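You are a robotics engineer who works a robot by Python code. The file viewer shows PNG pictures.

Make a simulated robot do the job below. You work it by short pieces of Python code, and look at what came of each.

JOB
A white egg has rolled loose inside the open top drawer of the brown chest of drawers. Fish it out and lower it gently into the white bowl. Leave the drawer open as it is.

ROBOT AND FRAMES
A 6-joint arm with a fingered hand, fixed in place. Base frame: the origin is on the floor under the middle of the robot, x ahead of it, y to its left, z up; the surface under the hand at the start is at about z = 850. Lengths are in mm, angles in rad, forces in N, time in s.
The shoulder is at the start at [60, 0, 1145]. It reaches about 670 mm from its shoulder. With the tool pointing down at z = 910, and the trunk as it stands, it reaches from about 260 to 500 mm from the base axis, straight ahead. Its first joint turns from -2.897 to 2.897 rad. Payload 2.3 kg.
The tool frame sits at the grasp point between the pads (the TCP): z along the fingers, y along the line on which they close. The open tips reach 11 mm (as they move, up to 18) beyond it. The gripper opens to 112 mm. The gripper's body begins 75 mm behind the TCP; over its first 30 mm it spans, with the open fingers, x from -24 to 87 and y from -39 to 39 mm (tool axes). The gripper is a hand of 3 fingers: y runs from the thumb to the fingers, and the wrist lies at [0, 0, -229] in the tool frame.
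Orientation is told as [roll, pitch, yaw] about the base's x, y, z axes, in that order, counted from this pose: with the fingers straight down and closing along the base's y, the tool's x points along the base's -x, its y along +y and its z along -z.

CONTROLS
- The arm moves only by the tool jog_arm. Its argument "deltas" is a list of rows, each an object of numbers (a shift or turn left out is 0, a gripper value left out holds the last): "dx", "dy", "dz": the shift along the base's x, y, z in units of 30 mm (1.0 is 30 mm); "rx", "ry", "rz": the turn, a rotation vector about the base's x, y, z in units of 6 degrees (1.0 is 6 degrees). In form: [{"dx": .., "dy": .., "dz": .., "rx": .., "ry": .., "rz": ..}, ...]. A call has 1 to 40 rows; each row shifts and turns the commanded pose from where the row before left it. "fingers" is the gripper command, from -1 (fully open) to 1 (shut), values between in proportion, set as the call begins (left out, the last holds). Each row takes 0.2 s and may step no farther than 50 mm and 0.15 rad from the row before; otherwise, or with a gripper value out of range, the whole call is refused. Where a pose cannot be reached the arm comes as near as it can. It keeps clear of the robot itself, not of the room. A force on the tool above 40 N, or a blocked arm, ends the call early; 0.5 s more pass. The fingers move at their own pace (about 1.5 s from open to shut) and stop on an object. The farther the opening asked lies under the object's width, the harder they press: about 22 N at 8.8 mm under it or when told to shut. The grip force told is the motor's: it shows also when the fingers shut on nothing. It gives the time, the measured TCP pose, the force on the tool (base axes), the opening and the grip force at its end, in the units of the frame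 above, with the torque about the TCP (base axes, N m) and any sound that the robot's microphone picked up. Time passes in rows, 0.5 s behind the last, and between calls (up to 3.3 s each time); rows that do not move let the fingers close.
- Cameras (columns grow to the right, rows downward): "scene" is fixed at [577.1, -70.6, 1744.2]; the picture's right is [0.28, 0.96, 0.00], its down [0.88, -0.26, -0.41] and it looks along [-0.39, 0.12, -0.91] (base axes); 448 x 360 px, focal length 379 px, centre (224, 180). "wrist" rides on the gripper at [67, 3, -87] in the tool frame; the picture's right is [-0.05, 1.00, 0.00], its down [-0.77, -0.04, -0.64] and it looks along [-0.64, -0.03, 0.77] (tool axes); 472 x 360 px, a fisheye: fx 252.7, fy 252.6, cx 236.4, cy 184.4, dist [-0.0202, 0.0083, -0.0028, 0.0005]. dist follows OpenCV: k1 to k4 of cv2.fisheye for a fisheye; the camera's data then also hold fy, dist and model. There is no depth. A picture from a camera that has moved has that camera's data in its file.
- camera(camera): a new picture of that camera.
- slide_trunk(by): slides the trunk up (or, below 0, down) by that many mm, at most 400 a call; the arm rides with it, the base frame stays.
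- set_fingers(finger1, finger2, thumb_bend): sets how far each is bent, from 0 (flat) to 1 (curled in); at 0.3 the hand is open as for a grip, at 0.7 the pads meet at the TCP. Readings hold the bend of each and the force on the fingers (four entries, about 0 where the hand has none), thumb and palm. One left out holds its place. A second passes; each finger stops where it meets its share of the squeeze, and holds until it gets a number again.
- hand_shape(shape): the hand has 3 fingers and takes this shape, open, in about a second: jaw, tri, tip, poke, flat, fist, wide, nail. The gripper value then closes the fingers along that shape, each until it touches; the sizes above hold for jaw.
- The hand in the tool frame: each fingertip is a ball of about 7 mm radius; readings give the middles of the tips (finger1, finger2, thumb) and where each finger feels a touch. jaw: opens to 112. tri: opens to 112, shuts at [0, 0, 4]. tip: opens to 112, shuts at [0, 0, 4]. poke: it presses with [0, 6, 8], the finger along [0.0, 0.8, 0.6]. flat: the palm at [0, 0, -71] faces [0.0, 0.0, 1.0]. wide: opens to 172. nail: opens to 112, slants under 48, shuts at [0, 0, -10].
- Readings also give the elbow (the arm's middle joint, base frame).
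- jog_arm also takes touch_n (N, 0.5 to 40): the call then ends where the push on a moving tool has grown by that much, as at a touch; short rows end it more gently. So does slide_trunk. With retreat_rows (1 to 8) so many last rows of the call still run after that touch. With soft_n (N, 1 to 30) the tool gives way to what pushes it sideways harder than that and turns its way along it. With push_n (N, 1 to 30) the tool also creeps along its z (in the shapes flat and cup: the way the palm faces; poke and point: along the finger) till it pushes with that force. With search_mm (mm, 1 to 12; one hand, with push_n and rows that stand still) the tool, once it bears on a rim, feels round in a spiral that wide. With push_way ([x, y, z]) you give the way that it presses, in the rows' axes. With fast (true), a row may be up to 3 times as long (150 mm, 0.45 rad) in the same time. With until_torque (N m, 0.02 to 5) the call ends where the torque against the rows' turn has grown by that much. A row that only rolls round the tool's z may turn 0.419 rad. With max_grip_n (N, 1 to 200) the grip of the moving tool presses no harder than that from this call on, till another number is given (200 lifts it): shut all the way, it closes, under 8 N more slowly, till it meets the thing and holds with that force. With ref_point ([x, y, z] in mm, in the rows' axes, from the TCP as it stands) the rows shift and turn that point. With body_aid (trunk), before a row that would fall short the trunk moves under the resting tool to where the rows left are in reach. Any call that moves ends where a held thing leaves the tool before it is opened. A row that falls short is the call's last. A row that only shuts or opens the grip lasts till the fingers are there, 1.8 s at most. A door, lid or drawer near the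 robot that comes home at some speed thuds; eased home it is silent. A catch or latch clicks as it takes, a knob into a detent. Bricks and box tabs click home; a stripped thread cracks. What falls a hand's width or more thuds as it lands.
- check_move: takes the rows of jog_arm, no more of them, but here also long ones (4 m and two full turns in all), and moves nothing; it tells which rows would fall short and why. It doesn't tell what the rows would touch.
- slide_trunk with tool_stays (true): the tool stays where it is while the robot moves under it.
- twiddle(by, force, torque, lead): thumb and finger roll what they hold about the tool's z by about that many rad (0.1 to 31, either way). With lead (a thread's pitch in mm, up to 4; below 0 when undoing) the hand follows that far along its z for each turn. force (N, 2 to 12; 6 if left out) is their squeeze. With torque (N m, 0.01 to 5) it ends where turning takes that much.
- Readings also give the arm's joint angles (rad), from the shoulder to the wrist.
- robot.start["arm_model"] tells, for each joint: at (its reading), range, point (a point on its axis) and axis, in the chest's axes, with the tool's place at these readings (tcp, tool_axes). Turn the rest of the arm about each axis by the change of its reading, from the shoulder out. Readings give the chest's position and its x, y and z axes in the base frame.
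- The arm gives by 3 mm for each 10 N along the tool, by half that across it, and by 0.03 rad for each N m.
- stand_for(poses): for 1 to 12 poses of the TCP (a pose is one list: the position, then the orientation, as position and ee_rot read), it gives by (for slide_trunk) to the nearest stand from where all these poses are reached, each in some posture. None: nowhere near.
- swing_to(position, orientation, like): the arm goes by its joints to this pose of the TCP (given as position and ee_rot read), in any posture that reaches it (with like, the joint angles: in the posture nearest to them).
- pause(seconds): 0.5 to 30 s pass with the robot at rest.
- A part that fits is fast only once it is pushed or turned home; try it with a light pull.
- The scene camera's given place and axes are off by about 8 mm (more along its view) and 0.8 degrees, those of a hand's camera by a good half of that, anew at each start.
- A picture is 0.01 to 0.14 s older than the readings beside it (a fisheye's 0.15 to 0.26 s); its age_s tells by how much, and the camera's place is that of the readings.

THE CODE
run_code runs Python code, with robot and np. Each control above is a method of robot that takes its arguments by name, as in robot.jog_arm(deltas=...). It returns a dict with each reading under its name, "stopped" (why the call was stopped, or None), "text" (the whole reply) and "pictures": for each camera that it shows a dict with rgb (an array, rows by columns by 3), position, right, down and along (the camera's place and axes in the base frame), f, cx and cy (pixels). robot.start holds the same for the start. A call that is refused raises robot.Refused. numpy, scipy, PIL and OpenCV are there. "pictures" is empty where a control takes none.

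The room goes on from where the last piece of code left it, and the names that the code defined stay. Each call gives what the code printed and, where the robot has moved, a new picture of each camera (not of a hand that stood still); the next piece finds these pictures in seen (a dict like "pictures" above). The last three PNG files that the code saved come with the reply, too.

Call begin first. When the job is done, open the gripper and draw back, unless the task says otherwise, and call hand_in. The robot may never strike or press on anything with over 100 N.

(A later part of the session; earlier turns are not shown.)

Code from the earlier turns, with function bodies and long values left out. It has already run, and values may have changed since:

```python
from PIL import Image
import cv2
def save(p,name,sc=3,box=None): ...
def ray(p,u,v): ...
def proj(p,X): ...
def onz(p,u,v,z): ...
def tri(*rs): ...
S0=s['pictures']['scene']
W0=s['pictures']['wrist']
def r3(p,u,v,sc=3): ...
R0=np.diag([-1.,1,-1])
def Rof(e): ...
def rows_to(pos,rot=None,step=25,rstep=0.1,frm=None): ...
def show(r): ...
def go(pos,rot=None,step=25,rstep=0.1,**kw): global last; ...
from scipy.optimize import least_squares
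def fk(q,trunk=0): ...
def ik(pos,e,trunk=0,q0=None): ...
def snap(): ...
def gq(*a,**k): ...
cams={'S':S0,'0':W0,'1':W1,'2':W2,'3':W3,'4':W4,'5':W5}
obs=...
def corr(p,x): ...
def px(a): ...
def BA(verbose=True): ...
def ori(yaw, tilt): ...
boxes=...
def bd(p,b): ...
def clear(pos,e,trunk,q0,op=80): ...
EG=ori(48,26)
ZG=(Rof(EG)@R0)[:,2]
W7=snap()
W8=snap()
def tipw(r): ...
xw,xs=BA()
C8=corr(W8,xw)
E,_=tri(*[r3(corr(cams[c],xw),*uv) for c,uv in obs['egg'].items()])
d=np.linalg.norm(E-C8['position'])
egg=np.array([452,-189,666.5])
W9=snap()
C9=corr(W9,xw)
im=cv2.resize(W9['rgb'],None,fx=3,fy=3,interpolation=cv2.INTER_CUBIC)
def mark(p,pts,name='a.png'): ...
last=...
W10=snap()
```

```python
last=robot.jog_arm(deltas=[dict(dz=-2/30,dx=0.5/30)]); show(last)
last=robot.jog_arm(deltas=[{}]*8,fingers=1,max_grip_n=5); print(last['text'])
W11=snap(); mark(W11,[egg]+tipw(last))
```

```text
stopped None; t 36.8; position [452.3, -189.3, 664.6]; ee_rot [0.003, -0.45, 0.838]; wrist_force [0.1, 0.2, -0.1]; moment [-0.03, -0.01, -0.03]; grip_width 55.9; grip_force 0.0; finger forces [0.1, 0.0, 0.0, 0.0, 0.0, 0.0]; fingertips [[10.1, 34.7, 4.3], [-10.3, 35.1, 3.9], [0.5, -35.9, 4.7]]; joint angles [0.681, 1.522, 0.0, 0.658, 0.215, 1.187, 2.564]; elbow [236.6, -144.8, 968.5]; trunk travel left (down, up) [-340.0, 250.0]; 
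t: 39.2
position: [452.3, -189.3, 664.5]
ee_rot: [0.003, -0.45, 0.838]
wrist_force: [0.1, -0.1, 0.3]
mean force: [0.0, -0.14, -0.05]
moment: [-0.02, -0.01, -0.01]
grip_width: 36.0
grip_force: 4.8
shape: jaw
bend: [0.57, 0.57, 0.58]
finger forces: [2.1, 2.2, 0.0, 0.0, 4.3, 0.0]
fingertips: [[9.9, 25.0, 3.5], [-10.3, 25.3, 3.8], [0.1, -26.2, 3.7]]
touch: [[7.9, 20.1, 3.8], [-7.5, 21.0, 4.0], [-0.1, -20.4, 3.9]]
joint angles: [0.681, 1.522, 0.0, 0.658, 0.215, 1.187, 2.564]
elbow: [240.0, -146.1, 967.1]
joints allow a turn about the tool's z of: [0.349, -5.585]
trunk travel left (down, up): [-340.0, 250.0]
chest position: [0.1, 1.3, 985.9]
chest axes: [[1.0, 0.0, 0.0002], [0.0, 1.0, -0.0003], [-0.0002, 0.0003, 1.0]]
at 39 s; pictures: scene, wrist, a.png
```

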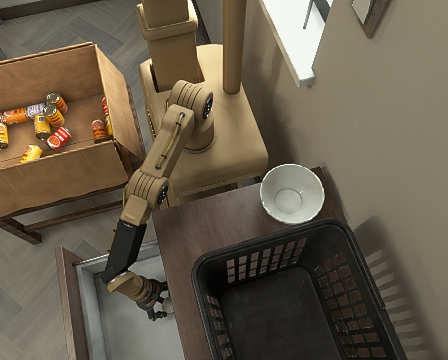

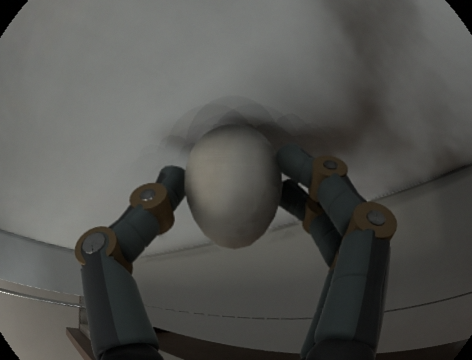

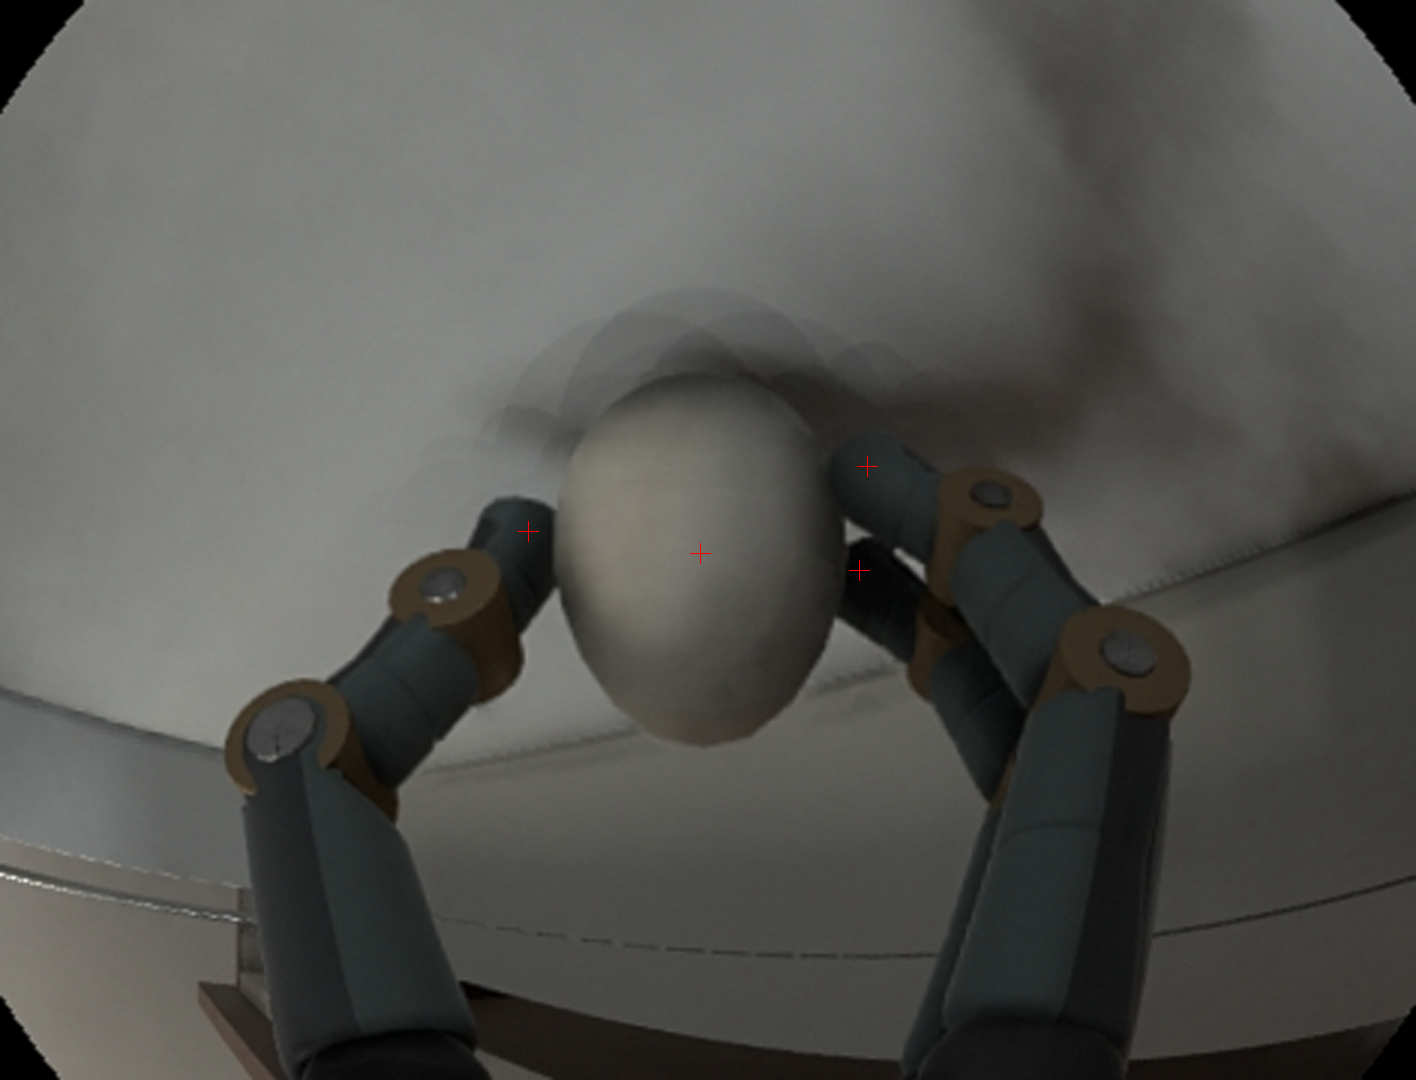

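```python
gq(np.array(last['position'])+[-2,-3,12],EG,step=2)
last=robot.pause(seconds=2); print(last['text'])
W12=snap(); mark(W12,tipw(last))
```

```text
stopped None; t 40.8; position [450.9, -192.7, 675.3]; ee_rot [0.004, -0.45, 0.836]; wrist_force [0.6, 0.4, -0.4]; moment [0.0, -0.01, -0.01]; grip_width 36.6; grip_force 5.1; finger forces [2.5, 2.7, 0.0, 0.1, 5.1, 0.0]; fingertips [[9.9, 25.0, 3.5], [-10.3, 25.3, 3.8], [-0.1, -25.1, 3.2]]; joint angles [0.689, 1.48, 0.0, 0.698, 0.209, 1.194, 2.557]; elbow [237.0, -145.8, 974.9]; trunk travel left (down, up) [-340.0, 250.0]; 
t: 42.8
position: [451.0, -192.7, 675.2]
ee_rot: [0.003, -0.451, 0.836]
wrist_force: [-0.2, -0.3, -1.2]
mean force: [0.1, 0.1, -0.3]
moment: [0.04, 0.01, 0.0]
grip_width: 36.6
grip_force: 5.2
shape: jaw
bend: [0.57, 0.57, 0.57]
finger forces: [2.4, 2.6, 0.0, 0.1, 5.1, 0.0]
fingertips: [[9.9, 25.0, 3.5], [-10.3, 25.3, 3.8], [-0.1, -25.1, 3.2]]
touch: [[7.9, 19.9, 3.9], [-7.2, 20.7, 4.0], [0.7, -19.6, 3.9]]
joint angles: [0.689, 1.482, 0.0, 0.696, 0.209, 1.194, 2.557]
elbow: [237.0, -145.8, 974.9]
trunk travel left (down, up): [-340.0, 250.0]
chest position: [0.1, 1.3, 985.9]
chest axes: [[1.0, 0.0, 0.0002], [0.0, 1.0, -0.0003], [-0.0002, 0.0003, 1.0]]
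at 43 s; pictures: scene, wrist, a.png
```

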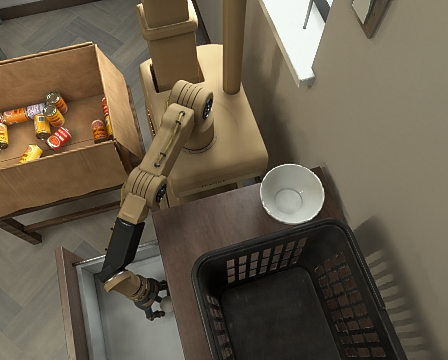

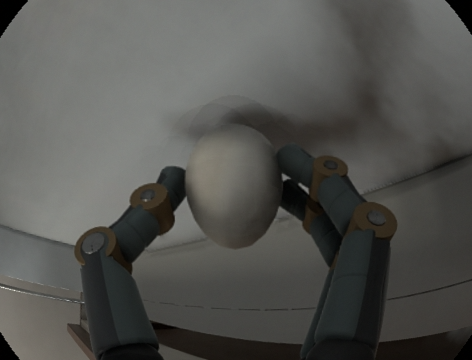

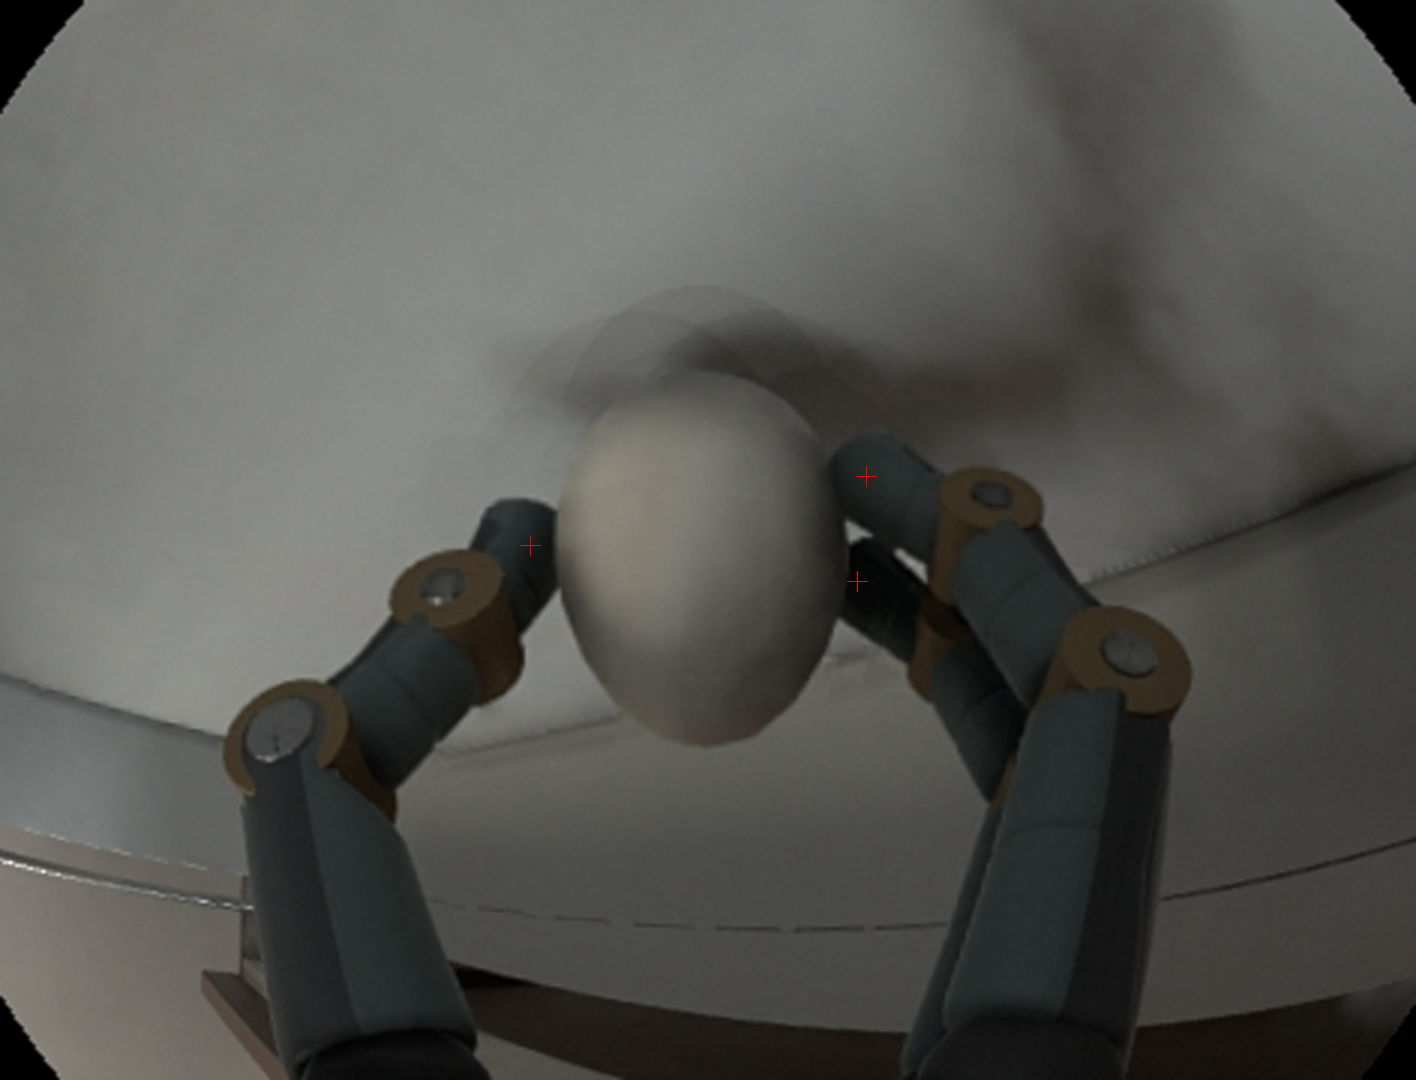

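```python
gq([428,-226,738],EG,step=6,touch_n=5)
if not last['stopped']: gq([395,-238,800],ori(62,14),step=6,rstep=0.04,touch_n=5)
W13=snap(); mark(W13,tipw(last))
rim={'0':[(818,255),(1125,235),(985,93),(968,397),(866,140),(1085,345),(865,355),(1085,132)],'S':[(780,578),(974,585),(872,491),(880,671)],'4':[(644,864),(856,858),(752,911),(755,817)],'5':[(702,982),(931,960),(815,1011),(815,940)]}
def rr(x):
    out=[]
    a=np.linspace(0,2*np.pi,720)
    P=np.c_[x[0]+x[3]*np.cos(a),x[1]+x[3]*np.sin(a),np.full(720,x[2])]
    for c,l in rim.items():
        C=corr(cams[c],xs if c=='S' else xw); U=np.array([proj(C,p) for p in P])
        for uv in l: out.append(np.min(np.linalg.norm(U-px(uv),axis=1)))
    return out
r=least_squares(rr,[320,174,920,80],diff_step=1e-3);print(r.x,np.round(r.fun,1))
CS=corr(S0,xs)
for n,uv,y in [('sill',(900,262),265),('mirror',(1108,115),290)]:
    o,d=r3(CS,*uv);print(n,o+d*(y-o[1])/d[1])
print('bottom r',[onz(corr(W0,xw),*px(u),857) for u in [(883,217),(1009,217),(946,157),(946,278)]])
print('basket rim',[onz(CS,*px(u),1075) for u in [(580,815),(620,760),(800,702),(990,655),(1050,690)]], tri(r3(CS,590,790),r3(corr(W0,xw),378,745)))
```

```text
stopped None; t 46.3; position [424.9, -227.7, 739.4]; ee_rot [-0.005, -0.456, 0.841]; wrist_force [-0.1, -0.6, -0.7]; moment [0.0, -0.03, 0.03]; grip_width 36.6; grip_force 4.3; finger forces [2.5, 2.3, 0.0, 0.1, 4.3, 0.0]; fingertips [[9.9, 25.0, 3.5], [-10.3, 25.3, 3.8], [-0.1, -25.1, 3.2]]; joint angles [0.791, 1.265, 0.0, 0.841, 0.143, 1.314, 2.468]; elbow [221.4, -161.6, 1027.6]; trunk travel left (down, up) [-340.0, 250.0]; 
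stopped None; t 49.8; position [394.6, -237.3, 800.1]; ee_rot [0.003, -0.246, 1.082]; wrist_force [0.8, 0.6, -0.8]; moment [0.02, -0.01, 0.01]; grip_width 36.6; grip_force 4.8; finger forces [2.6, 2.3, 0.0, 0.0, 4.3, 0.1]; fingertips [[9.9, 25.0, 3.5], [-10.3, 25.3, 3.8], [-0.1, -25.1, 3.2]]; joint angles [0.747, 1.063, 0.0, 0.878, -0.195, 1.517, 2.361]; elbow [215.8, -146.6, 1069.1]; trunk travel left (down, up) [-340.0, 250.0]; 
[320.876 173.51  920.234  75.37 ] [0.6 0.6 0.5 0.2 0.3 0.2 0.6 1.  0.2 0.3 0.6 0.7 0.1 0.2 0.4 0.1 0.5 0.1
 1.2 0.3]
sill [ 93.967 265.    993.305]
mirror [ 208.44   290.    1264.284]
bottom r [array([321.67 , 139.776, 857.   ]), array([317.619, 209.813, 857.   ]), array([286.999, 171.807, 857.   ]), array([355.123, 176.889, 857.   ])]
basket rim [array([ 461.224,  -91.82 , 1075.   ]), array([ 436.659,  -60.72 , 1075.   ]), array([ 433.474,   53.984, 1075.   ]), array([ 438.534,  176.772, 1075.   ]), array([ 469.655,  203.432, 1075.   ])] (array([ 449.5,  -83.6, 1082.2]), [1.4, 1.4])
at 50 s; pictures: scene, wrist, a.png
```

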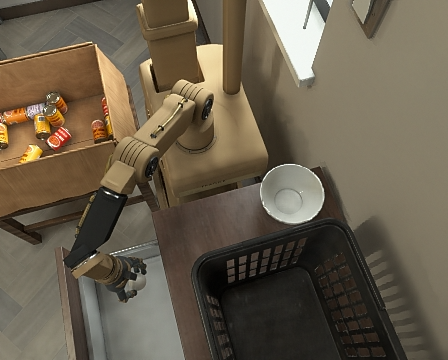

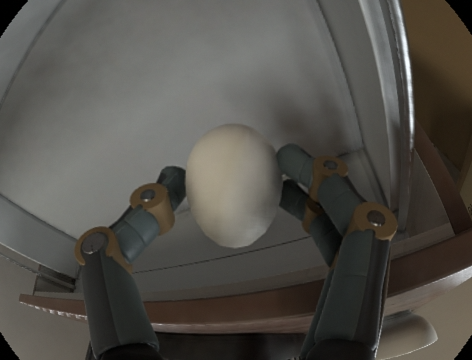

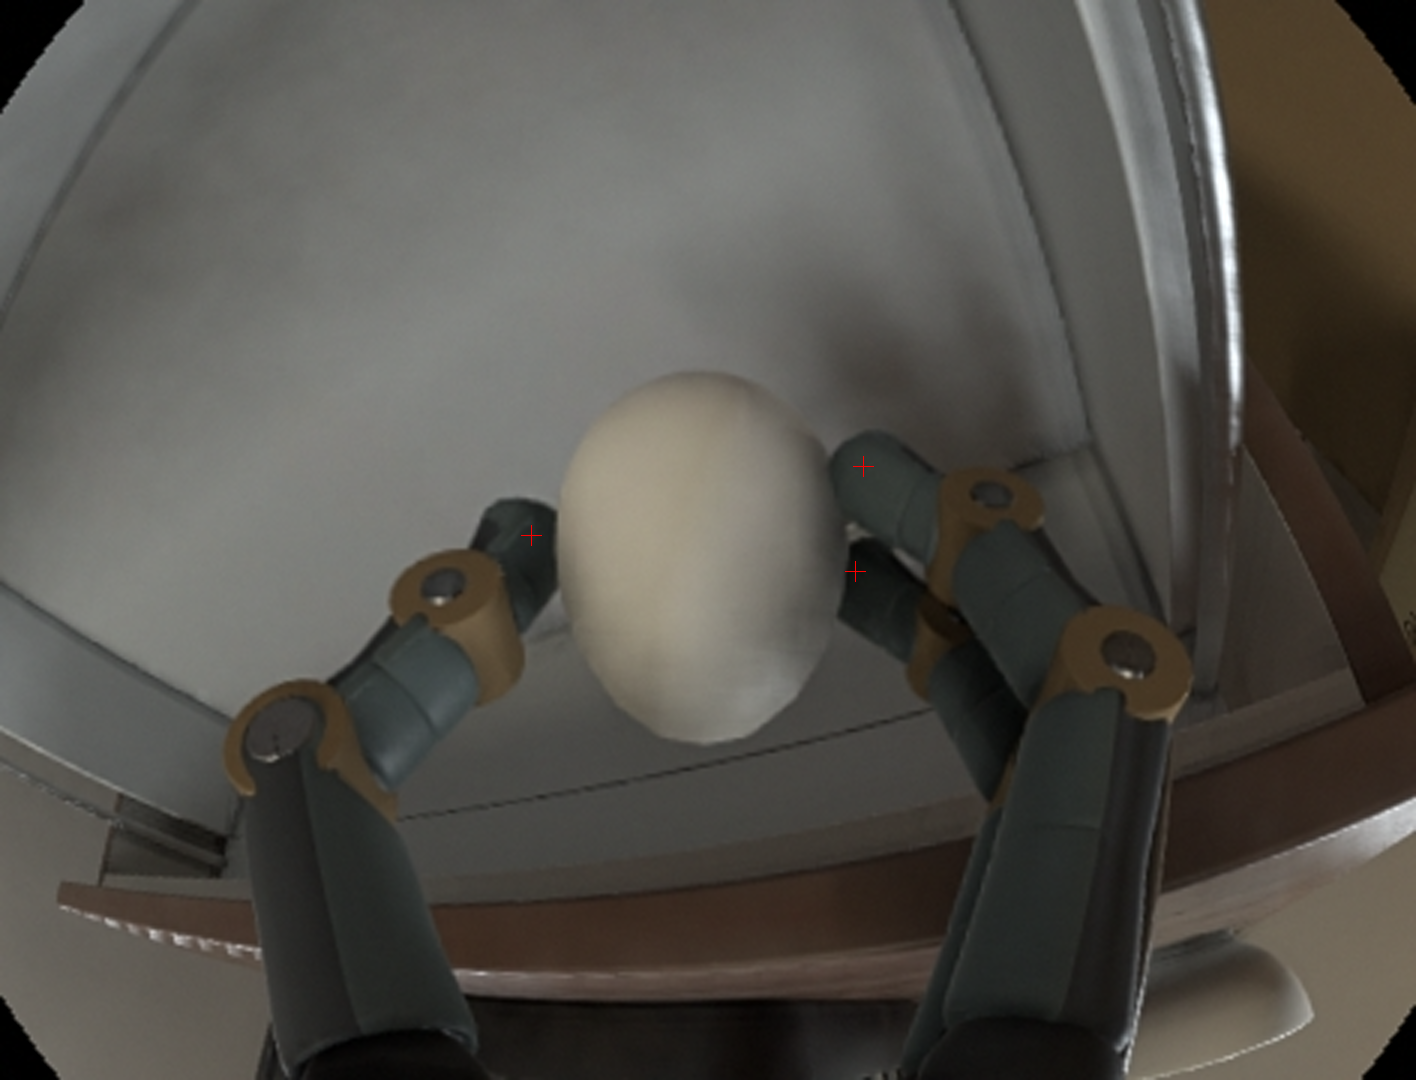

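```python
last=robot.slide_trunk(by=140,touch_n=6); show(last)
boxes['wall']=([-500,290,0],[1500,400,2500]); boxes['sill']=([-500,250,950],[100,300,1010])
wp=[([330,-170,965],ori(80,0)),([310,0,975],ori(105,0)),([320.5,174,975],ori(125,0)),([320.5,174,882],ori(125,0))]
p0,e0=np.array(last['position']),np.array(last['ee_rot']); q=np.array(last['joint angles']); rws=[]
for p1,e1 in wp:
    for t in (0.5,1):
        q,err,o=clear(p0+(np.array(p1)-p0)*t,e0+(e1-e0)*t,-20,q,op=45); print(q,err,o)
    rws+=rows_to(p1,e1,frm=dict(position=p0,ee_rot=e0))
    p0,e0=np.array(p1),e1
print(robot.check_move(deltas=rws)['text'])
```

```text
stopped None; t 59.0; position [394.8, -236.5, 940.8]; ee_rot [0.003, -0.246, 1.082]; wrist_force [-0.6, 0.0, 0.9]; moment [0.0, 0.01, 0.02]; grip_width 36.6; grip_force 4.9; finger forces [2.6, 2.4, 0.0, 0.1, 4.3, 0.1]; fingertips [[9.9, 25.0, 3.5], [-10.3, 25.3, 3.8], [-0.1, -25.1, 3.2]]; joint angles [0.747, 1.065, 0.0, 0.873, -0.197, 1.522, 2.361]; elbow [219.2, -148.1, 1208.3]; trunk travel left (down, up) [-480.0, 110.0]; 
[ 0.665  0.769  0.     1.381 -0.202  1.22   2.401] 0.0 {}
[ 0.563  0.526  0.     1.76  -0.267  1.     2.487] 0.0 {}
[ 0.318  0.352  0.     2.029 -0.233  0.886  2.547] 0.0 {}
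[ 0.003  0.256  0.     2.152 -0.224  0.854  2.653] 0.0 {}
[-0.325  0.323  0.     2.046 -0.237  0.9    2.794] 0.0 {}
[-0.586  0.479  0.     1.788 -0.274  1.023  2.843] 0.0 {'cam-basket': 36}
[-0.585  0.599  0.     1.838 -0.214  0.819  2.903] 0.0 {'cam-basket': 36}
[-0.585  0.744  0.     1.845 -0.164  0.641  2.952] 0.0 {'finger-top': 18, 'finger-side': 19, 'cam-basket': 36, 'wrist-basket': 43}
every row is in reach
fingertips at the last pose, as now bent (base frame): [[306.0, 152.0, 878.0], [295.0, 168.0, 878.0], [341.0, 188.0, 879.0]]
at 59 s; pictures: scene, wrist
```

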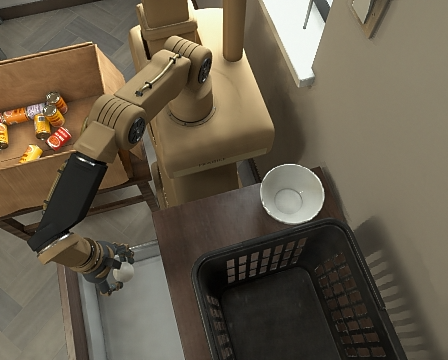

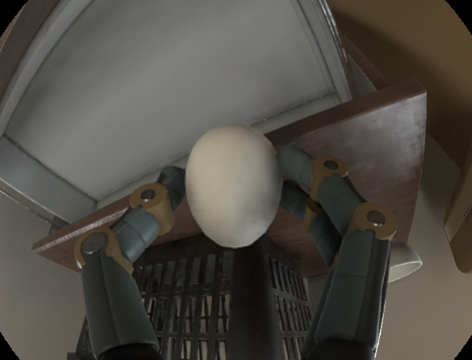

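```python
for p,e in [([325,-170,965],ori(80,0)),([305,0,975],ori(110,0)),([318,172,975],ori(136,0))]:
    gq(p,e,step=9,rstep=0.04,touch_n=6)
    if last['stopped']: break
last=robot.pause(seconds=1.5);print(last['text'])
W14=snap()
a=np.linspace(0,2*np.pi,24,endpoint=False)
mark(W14,[np.array([320.7+75.4*np.cos(t),173.7+75.4*np.sin(t),920]) for t in a]+[np.array([320.5+35*np.cos(t),174+35*np.sin(t),857]) for t in a])
```

```text
stopped None; t 63.3; position [326.6, -169.9, 964.5]; ee_rot [0.002, 0.003, 1.391]; wrist_force [0.5, 0.0, 0.5]; moment [-0.03, 0.0, 0.01]; grip_width 36.6; grip_force 5.2; finger forces [2.5, 2.1, 0.1, 0.1, 4.4, 0.2]; fingertips [[9.9, 25.0, 3.5], [-10.3, 25.3, 3.8], [-0.1, -25.1, 3.2]]; joint angles [0.569, 0.515, 0.0, 1.778, -0.264, 0.99, 2.491]; elbow [176.0, -75.2, 1310.0]; trunk travel left (down, up) [-480.0, 110.0]; 
stopped None; t 70.6; position [305.1, 0.1, 974.8]; ee_rot [-0.008, 0.001, 1.924]; wrist_force [0.3, 0.5, -0.1]; moment [0.01, 0.02, 0.0]; grip_width 36.6; grip_force 5.0; finger forces [2.4, 2.3, 0.0, 0.0, 4.2, 0.0]; fingertips [[9.9, 25.0, 3.5], [-10.3, 25.3, 3.8], [-0.1, -25.1, 3.2]]; joint angles [0.005, 0.234, 0.0, 2.185, -0.215, 0.833, 2.562]; elbow [142.5, 0.2, 1341.1]; trunk travel left (down, up) [-480.0, 110.0]; 
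stopped None; t 77.9; position [315.7, 171.0, 975.0]; ee_rot [0.001, 0.001, 2.369]; wrist_force [0.0, 0.5, -0.9]; moment [-0.02, -0.02, 0.01]; grip_width 36.6; grip_force 4.8; finger forces [2.3, 2.3, 0.0, 0.0, 4.3, 0.0]; fingertips [[9.9, 25.0, 3.5], [-10.3, 25.3, 3.8], [-0.1, -25.1, 3.2]]; joint angles [-0.581, 0.456, 0.0, 1.824, -0.267, 1.009, 2.653]; elbow [165.0, 69.8, 1317.8]; trunk travel left (down, up) [-480.0, 110.0]; 
t: 79.4
position: [315.6, 171.0, 974.9]
ee_rot: [0.0, 0.001, 2.369]
wrist_force: [0.6, -0.2, -0.3]
mean force: [-0.11, 0.05, -0.73]
moment: [0.01, -0.04, 0.0]
grip_width: 36.6
grip_force: 5.2
shape: jaw
bend: [0.57, 0.57, 0.57]
finger forces: [2.4, 2.2, 0.0, 0.0, 4.3, 0.0]
fingertips: [[9.9, 25.0, 3.5], [-10.3, 25.3, 3.8], [-0.1, -25.1, 3.2]]
touch: [[7.9, 20.5, 4.1], [-6.6, 21.0, 3.7], [0.0, -19.9, 4.0]]
joint angles: [-0.581, 0.454, 0.0, 1.824, -0.267, 1.009, 2.653]
elbow: [164.2, 69.1, 1317.2]
trunk travel left (down, up): [-480.0, 110.0]
chest position: [-0.1, 0.7, 1125.8]
chest axes: [[1.0, 0.0, 0.0005], [0.0, 1.0, -0.0017], [-0.0005, 0.0017, 1.0]]
at 79 s; pictures: scene, wrist, a.png
```

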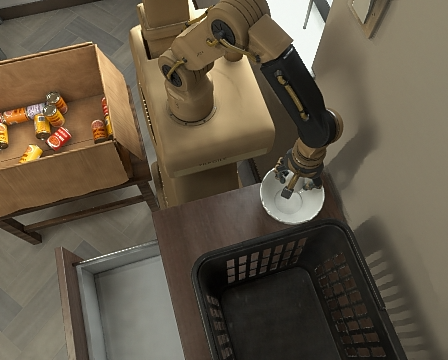

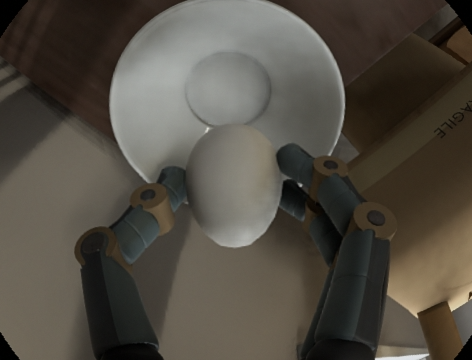

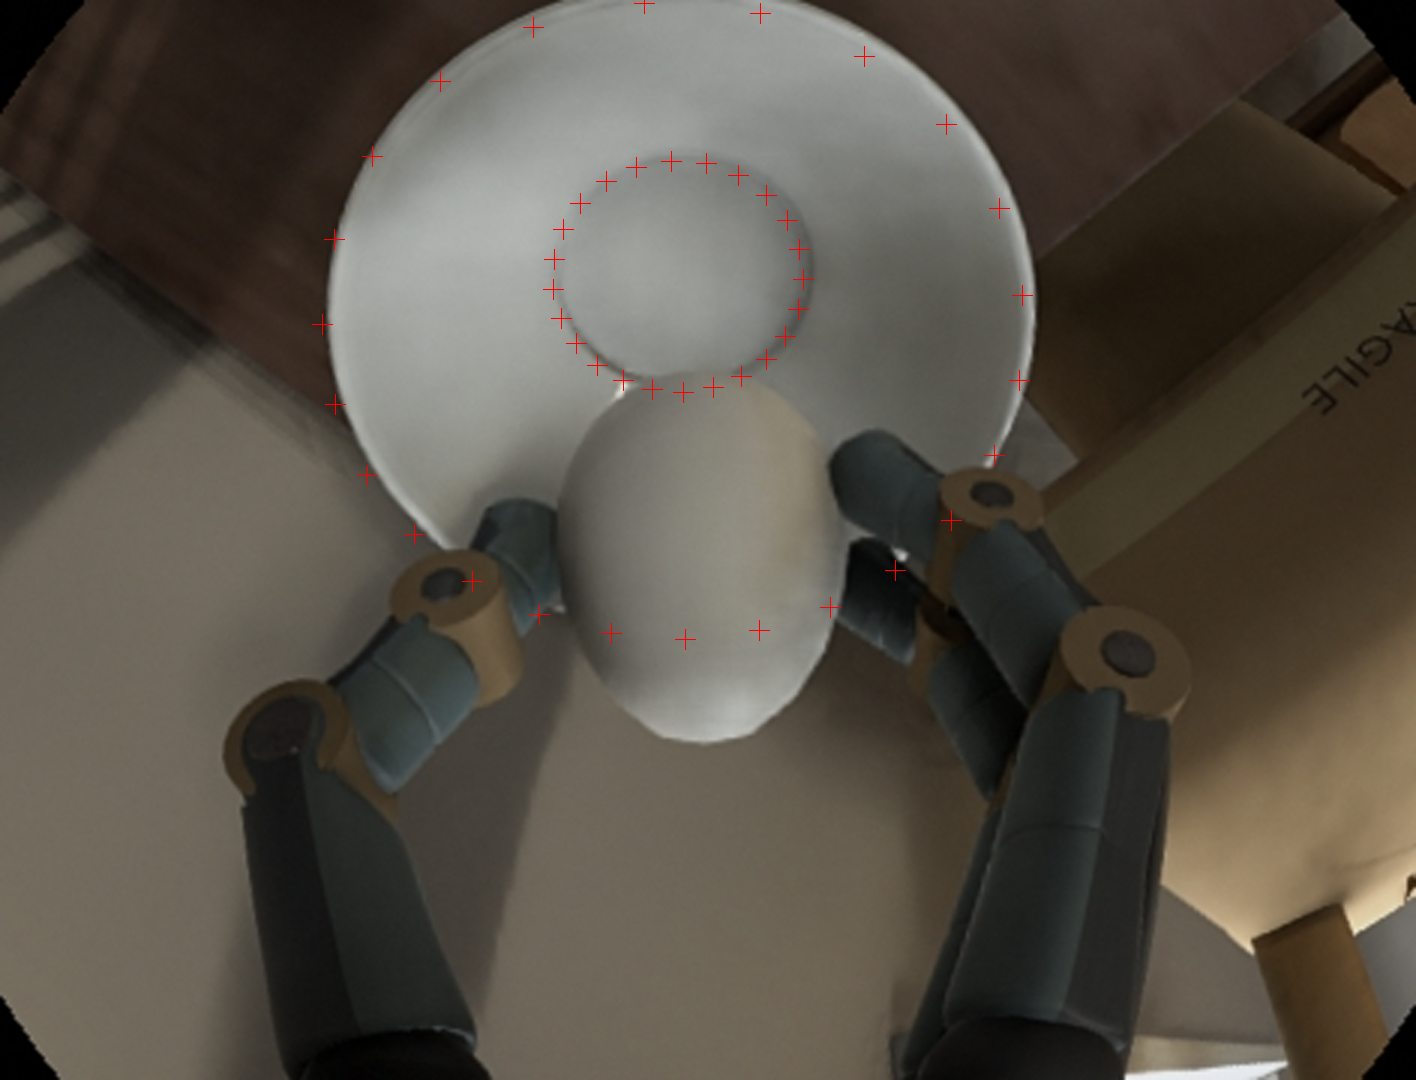

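```python
EB=ori(136,0)
gq([320,172,902],EB,step=4,touch_n=3)
last=robot.pause(seconds=2); print(last['position'],last['mean force'])
f0=last['mean force'][2]
W15=snap()
mark(W15,[np.array([320.5+75.4*np.cos(t),172+75.4*np.sin(t),920]) for t in a]+[np.array([320.5+35*np.cos(t),172+35*np.sin(t),857]) for t in a],'b.png')
for i in range(32):
    last=robot.jog_arm(deltas=[dict(dz=-0.8/30)]+[{}]*4)
    print(last['position'],last.get('mean force'),last['finger forces'],last['stopped'])
    if last['stopped'] or last['mean force'][2]-f0>1.0: break
last=robot.pause(seconds=1.5); print(last['text'])
W16=snap(); mark(W16,tipw(last))
```

```text
stopped None; t 83.5; position [320.3, 174.3, 903.5]; ee_rot [0.004, 0.0, 2.377]; wrist_force [0.5, 0.3, -0.4]; moment [0.04, -0.03, 0.01]; grip_width 36.6; grip_force 5.0; finger forces [2.4, 2.3, 0.0, 0.0, 4.2, 0.0]; fingertips [[9.9, 25.0, 3.5], [-10.3, 25.3, 3.8], [-0.1, -25.1, 3.2]]; joint angles [-0.585, 0.675, 0.0, 1.845, -0.185, 0.724, 2.73]; elbow [200.2, 93.4, 1284.7]; trunk travel left (down, up) [-480.0, 110.0]; 
[320.3, 174.3, 903.7] [-0.16, 0.04, -0.59]
[319.9, 174.8, 901.6] [0.14, -0.13, -0.43] [2.3, 2.2, 0.0, 0.0, 4.4, 0.0] None
[320.2, 174.6, 901.3] [0.07, 0.05, -0.41] [2.4, 2.3, 0.0, 0.0, 4.3, 0.0] None
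[320.2, 174.6, 901.3] [0.02, 0.02, -0.65] [2.4, 2.3, 0.0, 0.1, 4.2, 0.0] None
[318.7, 174.3, 899.4] [0.24, 0.07, -0.62] [2.4, 2.3, 0.1, 0.0, 4.4, 0.0] None
[319.2, 173.8, 898.9] [-0.31, -0.03, -0.61] [2.3, 2.3, 0.0, 0.0, 4.3, 0.0] None
[321.1, 173.8, 898.1] [0.29, 0.12, -0.84] [2.3, 2.2, 0.0, 0.1, 4.3, 0.0] None
[319.7, 174.3, 895.4] [0.07, -0.03, -0.66] [2.4, 2.3, 0.0, 0.0, 4.3, 0.2] None
[321.1, 173.9, 896.1] [0.03, 0.2, -0.36] [2.4, 2.3, 0.1, 0.1, 4.4, 0.0] None
[318.5, 173.8, 893.8] [0.09, 0.06, -0.52] [2.3, 2.3, 0.0, 0.2, 4.2, 0.0] None
[318.5, 173.8, 893.8] [0.07, 0.22, -0.49] [2.3, 2.3, 0.1, 0.1, 4.3, 0.0] None
[319.1, 172.8, 892.7] [-0.13, 0.07, -0.44] [2.3, 2.2, 0.1, 0.0, 4.4, 0.0] None
[319.6, 173.7, 892.2] [-0.07, -0.1, -0.54] [2.4, 2.3, 0.1, 0.0, 4.2, 0.0] None
[320.8, 172.7, 890.7] [0.11, 0.02, -0.53] [2.4, 2.2, 0.0, 0.1, 4.4, 0.0] None
[321.3, 173.4, 891.1] [-0.01, -0.08, -0.44] [2.4, 2.3, 0.1, 0.1, 4.3, 0.0] None
[320.7, 174.3, 890.9] [0.06, -0.17, -0.94] [2.5, 2.3, 0.1, 0.0, 4.3, 0.0] None
[320.8, 174.3, 890.9] [-0.05, -0.25, -0.41] [2.3, 2.3, 0.0, 0.0, 4.2, 0.0] None
[319.5, 173.8, 889.8] [0.12, 0.25, -0.37] [2.4, 2.3, 0.1, 0.0, 4.3, 0.0] None
[319.6, 173.8, 889.8] [-0.22, 0.2, -0.55] [2.3, 2.4, 0.0, 0.0, 4.3, 0.1] None
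[319.0, 173.8, 887.5] [-0.14, 0.08, 0.45] [2.5, 2.4, 0.0, 0.0, 4.5, 0.0] None
t: 107.9
position: [319.0, 173.8, 887.5]
ee_rot: [0.004, 0.0, 2.377]
wrist_force: [-0.2, 0.7, 0.6]
mean force: [0.04, 0.05, 0.54]
moment: [0.01, 0.01, 0.04]
grip_width: 36.6
grip_force: 5.1
shape: jaw
bend: [0.57, 0.57, 0.57]
finger forces: [2.4, 2.4, 0.0, 0.1, 4.5, 0.0]
fingertips: [[9.9, 25.0, 3.5], [-10.3, 25.3, 3.8], [-0.1, -25.1, 3.2]]
touch: [[8.7, 19.9, 3.2], [-7.9, 20.0, 4.0], [-0.3, -19.9, 3.5]]
joint angles: [-0.581, 0.716, 0.0, 1.855, -0.168, 0.663, 2.744]
elbow: [204.3, 93.5, 1278.9]
trunk travel left (down, up): [-480.0, 110.0]
chest position: [-0.2, 0.8, 1125.8]
chest axes: [[1.0, 0.0, 0.0005], [0.0, 1.0, -0.0017], [-0.0005, 0.0017, 1.0]]
at 108 s; pictures: scene, wrist, b.png, a.png
```

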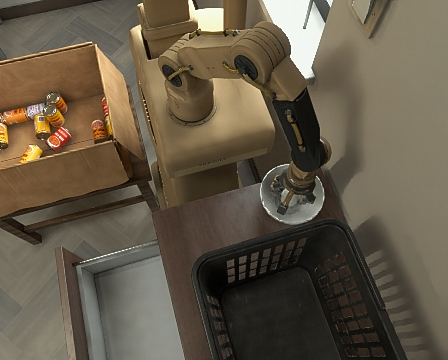

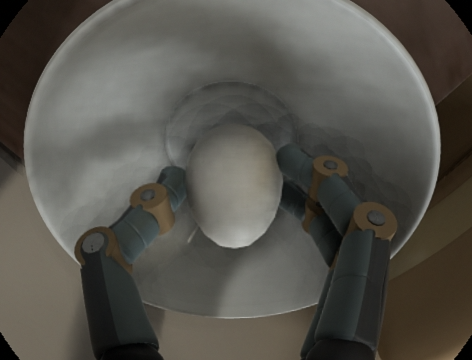

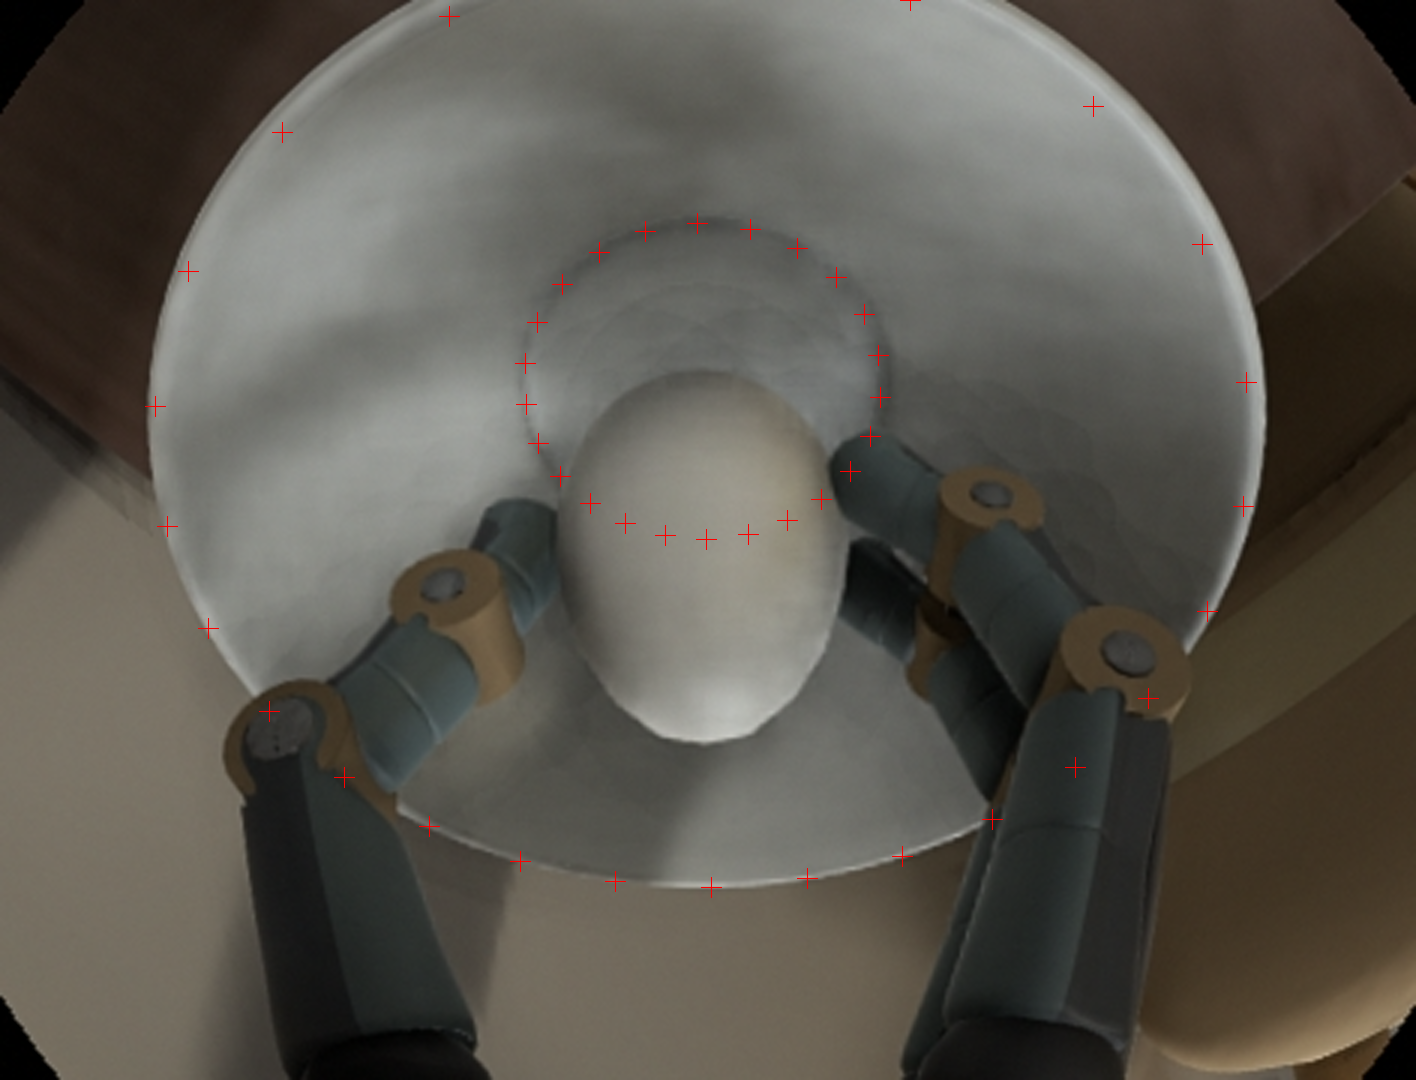

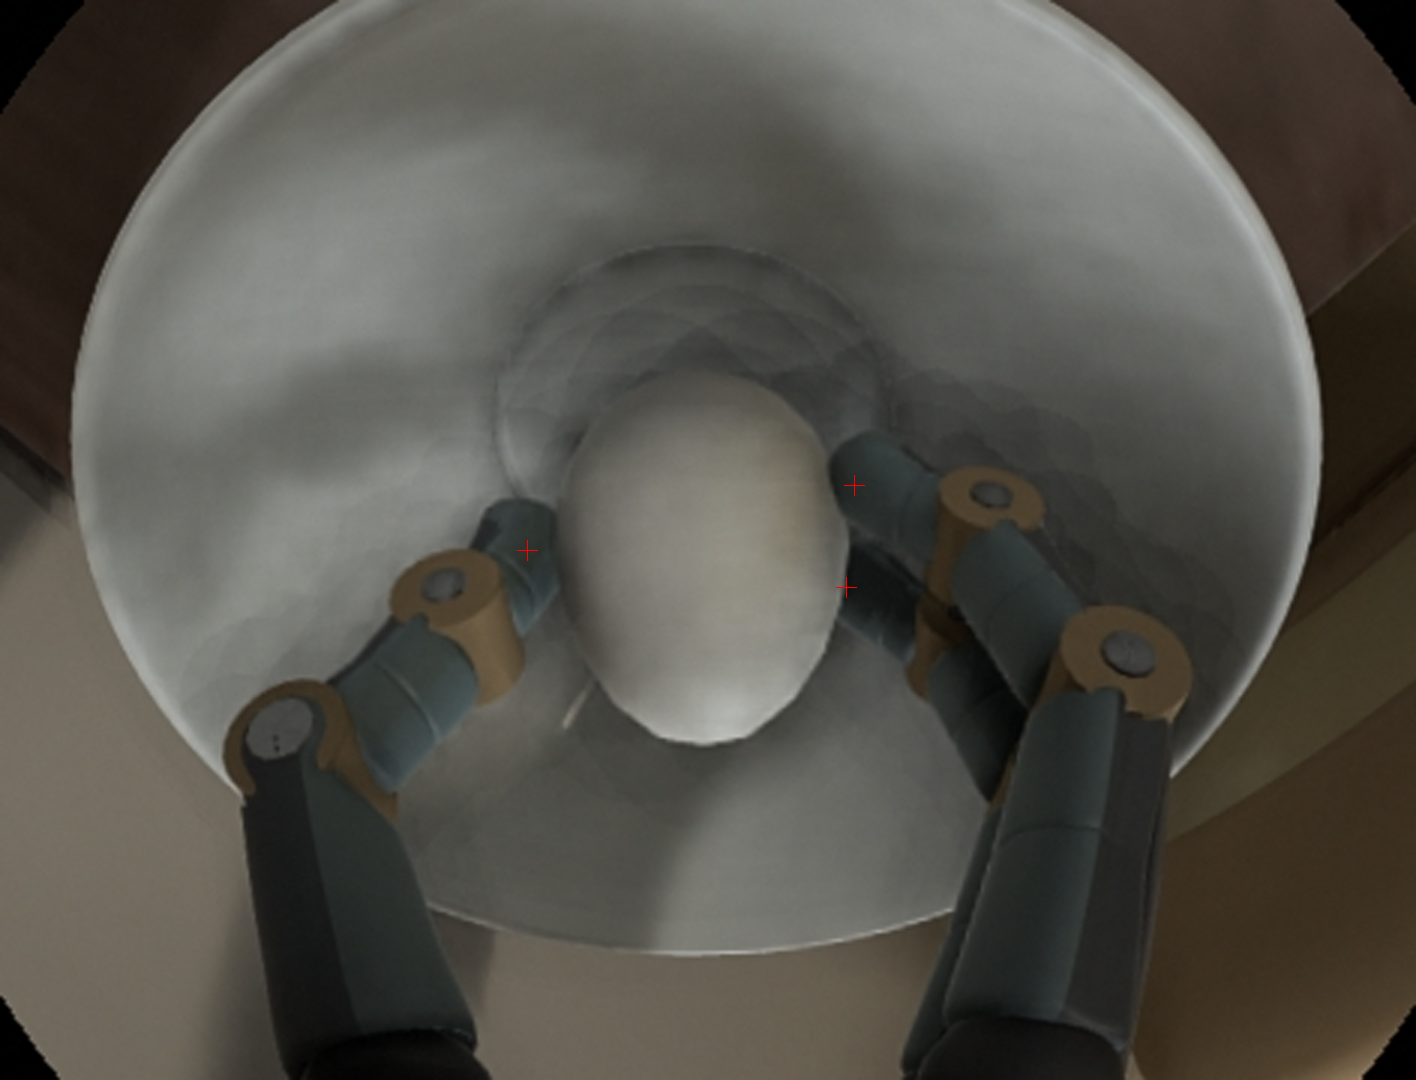

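```python
for f in (0.27,0.15,0.0):
    last=robot.jog_arm(deltas=[{}]*5,fingers=f); print(last['grip_width'],last['finger forces'],last.get('mean force'),last['stopped'],[l for l in last['text'].split('\n') if 'sound' in l or 'hear' in l])
last=robot.pause(seconds=2);print(last['text'])
W17=snap(); mark(W17,[])
```

```text
41.3 [0.0, 0.0, 0.0, 0.1, 0.0, 0.0] [-0.1, 0.1, 0.4] None []
47.0 [0.0, 0.0, 0.1, 0.0, 0.0, 0.0] [0.03, -0.06, -0.28] None []
55.5 [0.0, 0.0, 0.0, 0.0, 0.1, 0.0] [-0.03, 0.02, -0.12] None []
t: 114.2
position: [319.1, 173.8, 887.3]
ee_rot: [0.004, 0.0, 2.377]
wrist_force: [0.9, 0.0, -0.3]
mean force: [-0.29, 0.01, 0.25]
moment: [0.01, 0.01, 0.0]
grip_width: 55.5
grip_force: 0.1
shape: jaw
bend: [0.5, 0.5, 0.5]
finger forces: [0.0, 0.0, 0.0, 0.1, 0.0, 0.0]
fingertips: [[9.7, 35.2, 4.3], [-10.8, 35.1, 3.9], [0.7, -35.5, 4.1]]
joint angles: [-0.581, 0.717, 0.0, 1.855, -0.168, 0.663, 2.744]
elbow: [203.5, 93.8, 1275.0]
trunk travel left (down, up): [-480.0, 110.0]
chest position: [-0.1, 0.8, 1125.8]
chest axes: [[1.0, 0.0, 0.0004], [0.0, 1.0, -0.0018], [-0.0004, 0.0018, 1.0]]
at 114 s; pictures: scene, wrist, a.png
```

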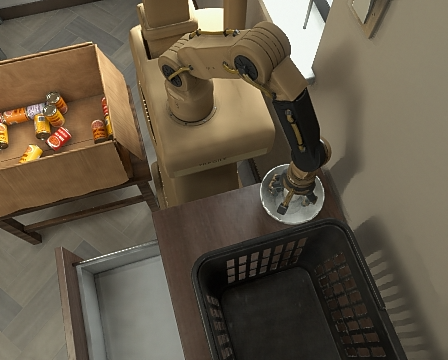

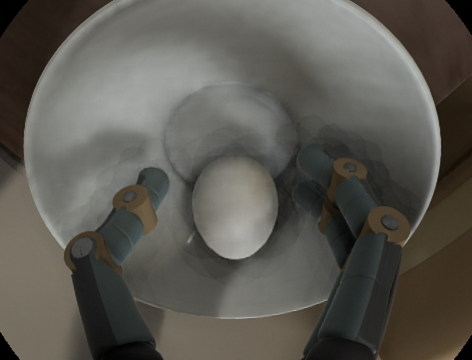

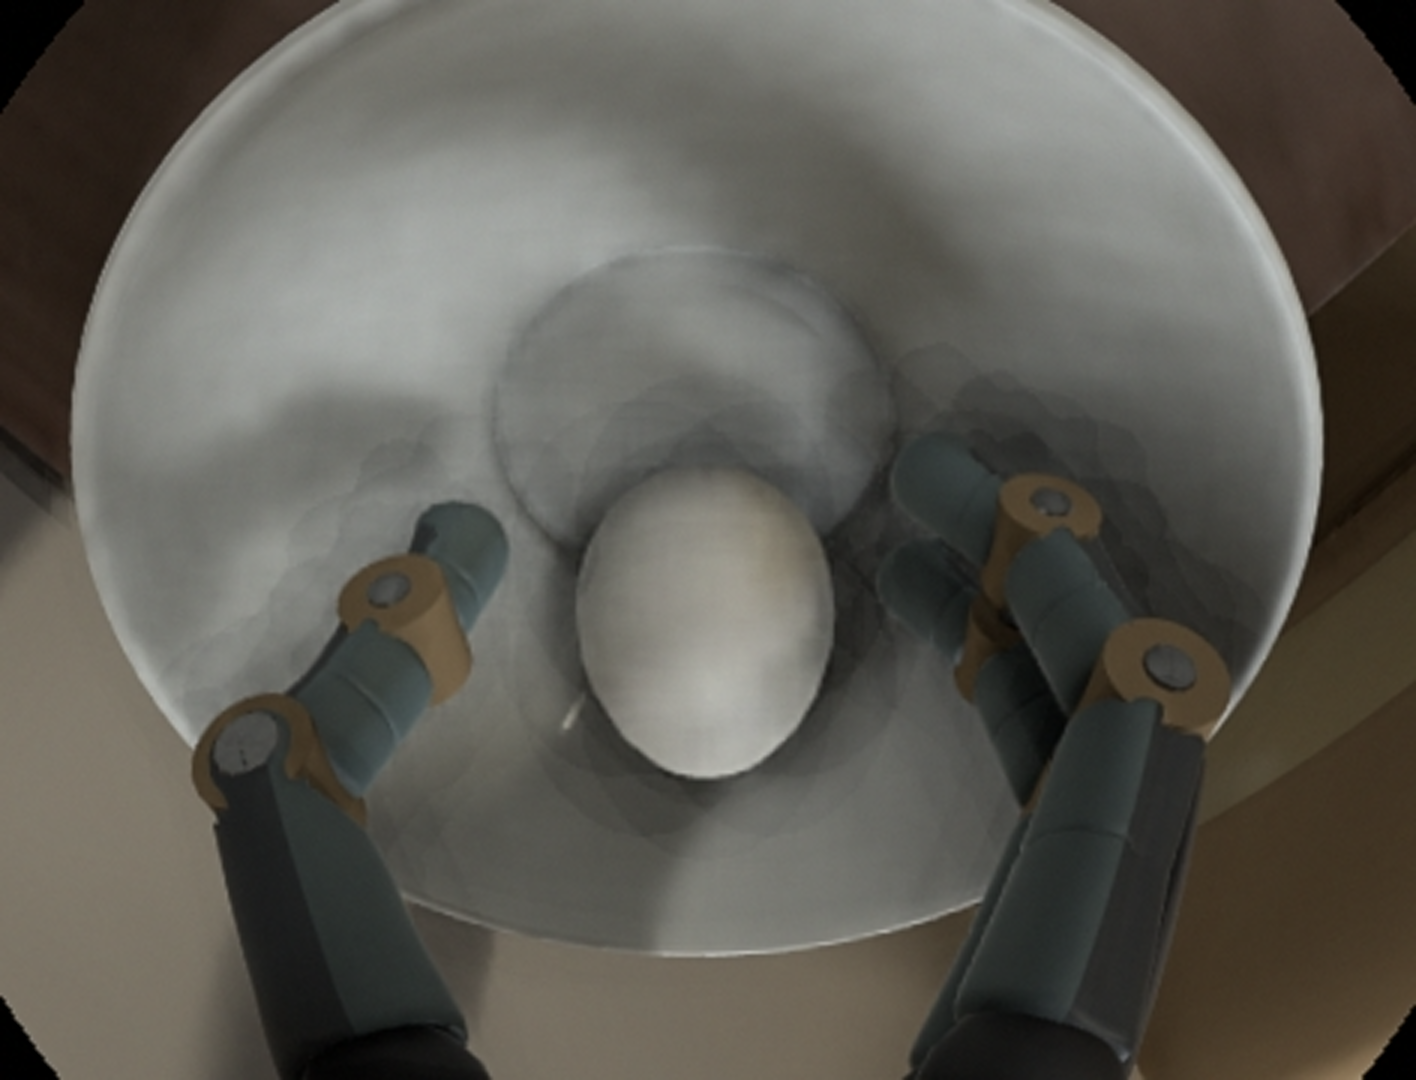

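```python
gq([317,172,985],EB,step=8,touch_n=4)
W18=snap(); save(W18,'b.png')
if not last['stopped']:
    gq([295,70,1130],ori(130,0),step=15,touch_n=6)
    last=robot.jog_arm(deltas=[{}]*5,fingers=-1); show(last)
last=robot.pause(seconds=2)
S9=robot.camera(camera='scene')['pictures']['scene']; save(S9,'a.png')
d=np.abs(S9['rgb'].astype(float)*S0['rgb'].mean()/S9['rgb'].mean()-S0['rgb']).mean(2)
Image.fromarray(np.clip(d*4,0,255).astype(np.uint8)).resize((896,720)).save('c.png')
```

```text
stopped None; t 118.5; position [317.8, 171.7, 985.9]; ee_rot [-0.001, -0.003, 2.379]; wrist_force [-0.2, 0.2, -0.3]; moment [0.01, 0.01, -0.01]; grip_width 55.5; grip_force 0.1; finger forces [0.1, 0.0, 0.0, 0.0, 0.0, 0.0]; fingertips [[9.7, 35.2, 4.3], [-10.8, 35.1, 3.9], [-0.6, -35.9, 3.7]]; joint angles [-0.583, 0.435, 0.0, 1.796, -0.286, 1.066, 2.628]; elbow [159.7, 68.2, 1321.2]; trunk travel left (down, up) [-480.0, 110.0]; 
stopped None; t 126.4; position [292.8, 70.1, 1128.2]; ee_rot [-0.002, 0.004, 2.265]; wrist_force [0.7, 0.2, 0.5]; moment [-0.01, -0.01, 0.02]; grip_width 55.8; grip_force 0.0; finger forces [0.0, 0.0, 0.0, 0.0, 0.1, 0.0]; fingertips [[9.7, 35.2, 4.3], [-10.8, 35.1, 3.9], [-0.6, -35.9, 3.7]]; joint angles [-0.286, -0.002, 0.0, 1.698, -0.531, 1.733, 2.203]; elbow [88.3, 7.2, 1351.1]; trunk travel left (down, up) [-480.0, 110.0]; 
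stopped None; t 128.4; position [292.9, 70.2, 1128.2]; ee_rot [-0.002, 0.004, 2.265]; wrist_force [0.3, -0.7, -0.8]; moment [0.02, -0.01, -0.01]; grip_width 111.9; grip_force 0.0; finger forces [0.0, 0.0, 0.0, 0.0, 0.0, 0.0]; fingertips [[9.6, 63.3, 5.3], [-10.3, 62.3, 4.0], [0.1, -63.6, 3.2]]; joint angles [-0.286, -0.002, 0.0, 1.698, -0.531, 1.731, 2.203]; elbow [88.3, 7.2, 1351.1]; trunk travel left (down, up) [-480.0, 110.0];
at 130 s; pictures: scene, wrist, b.png, a.png, c.png
```

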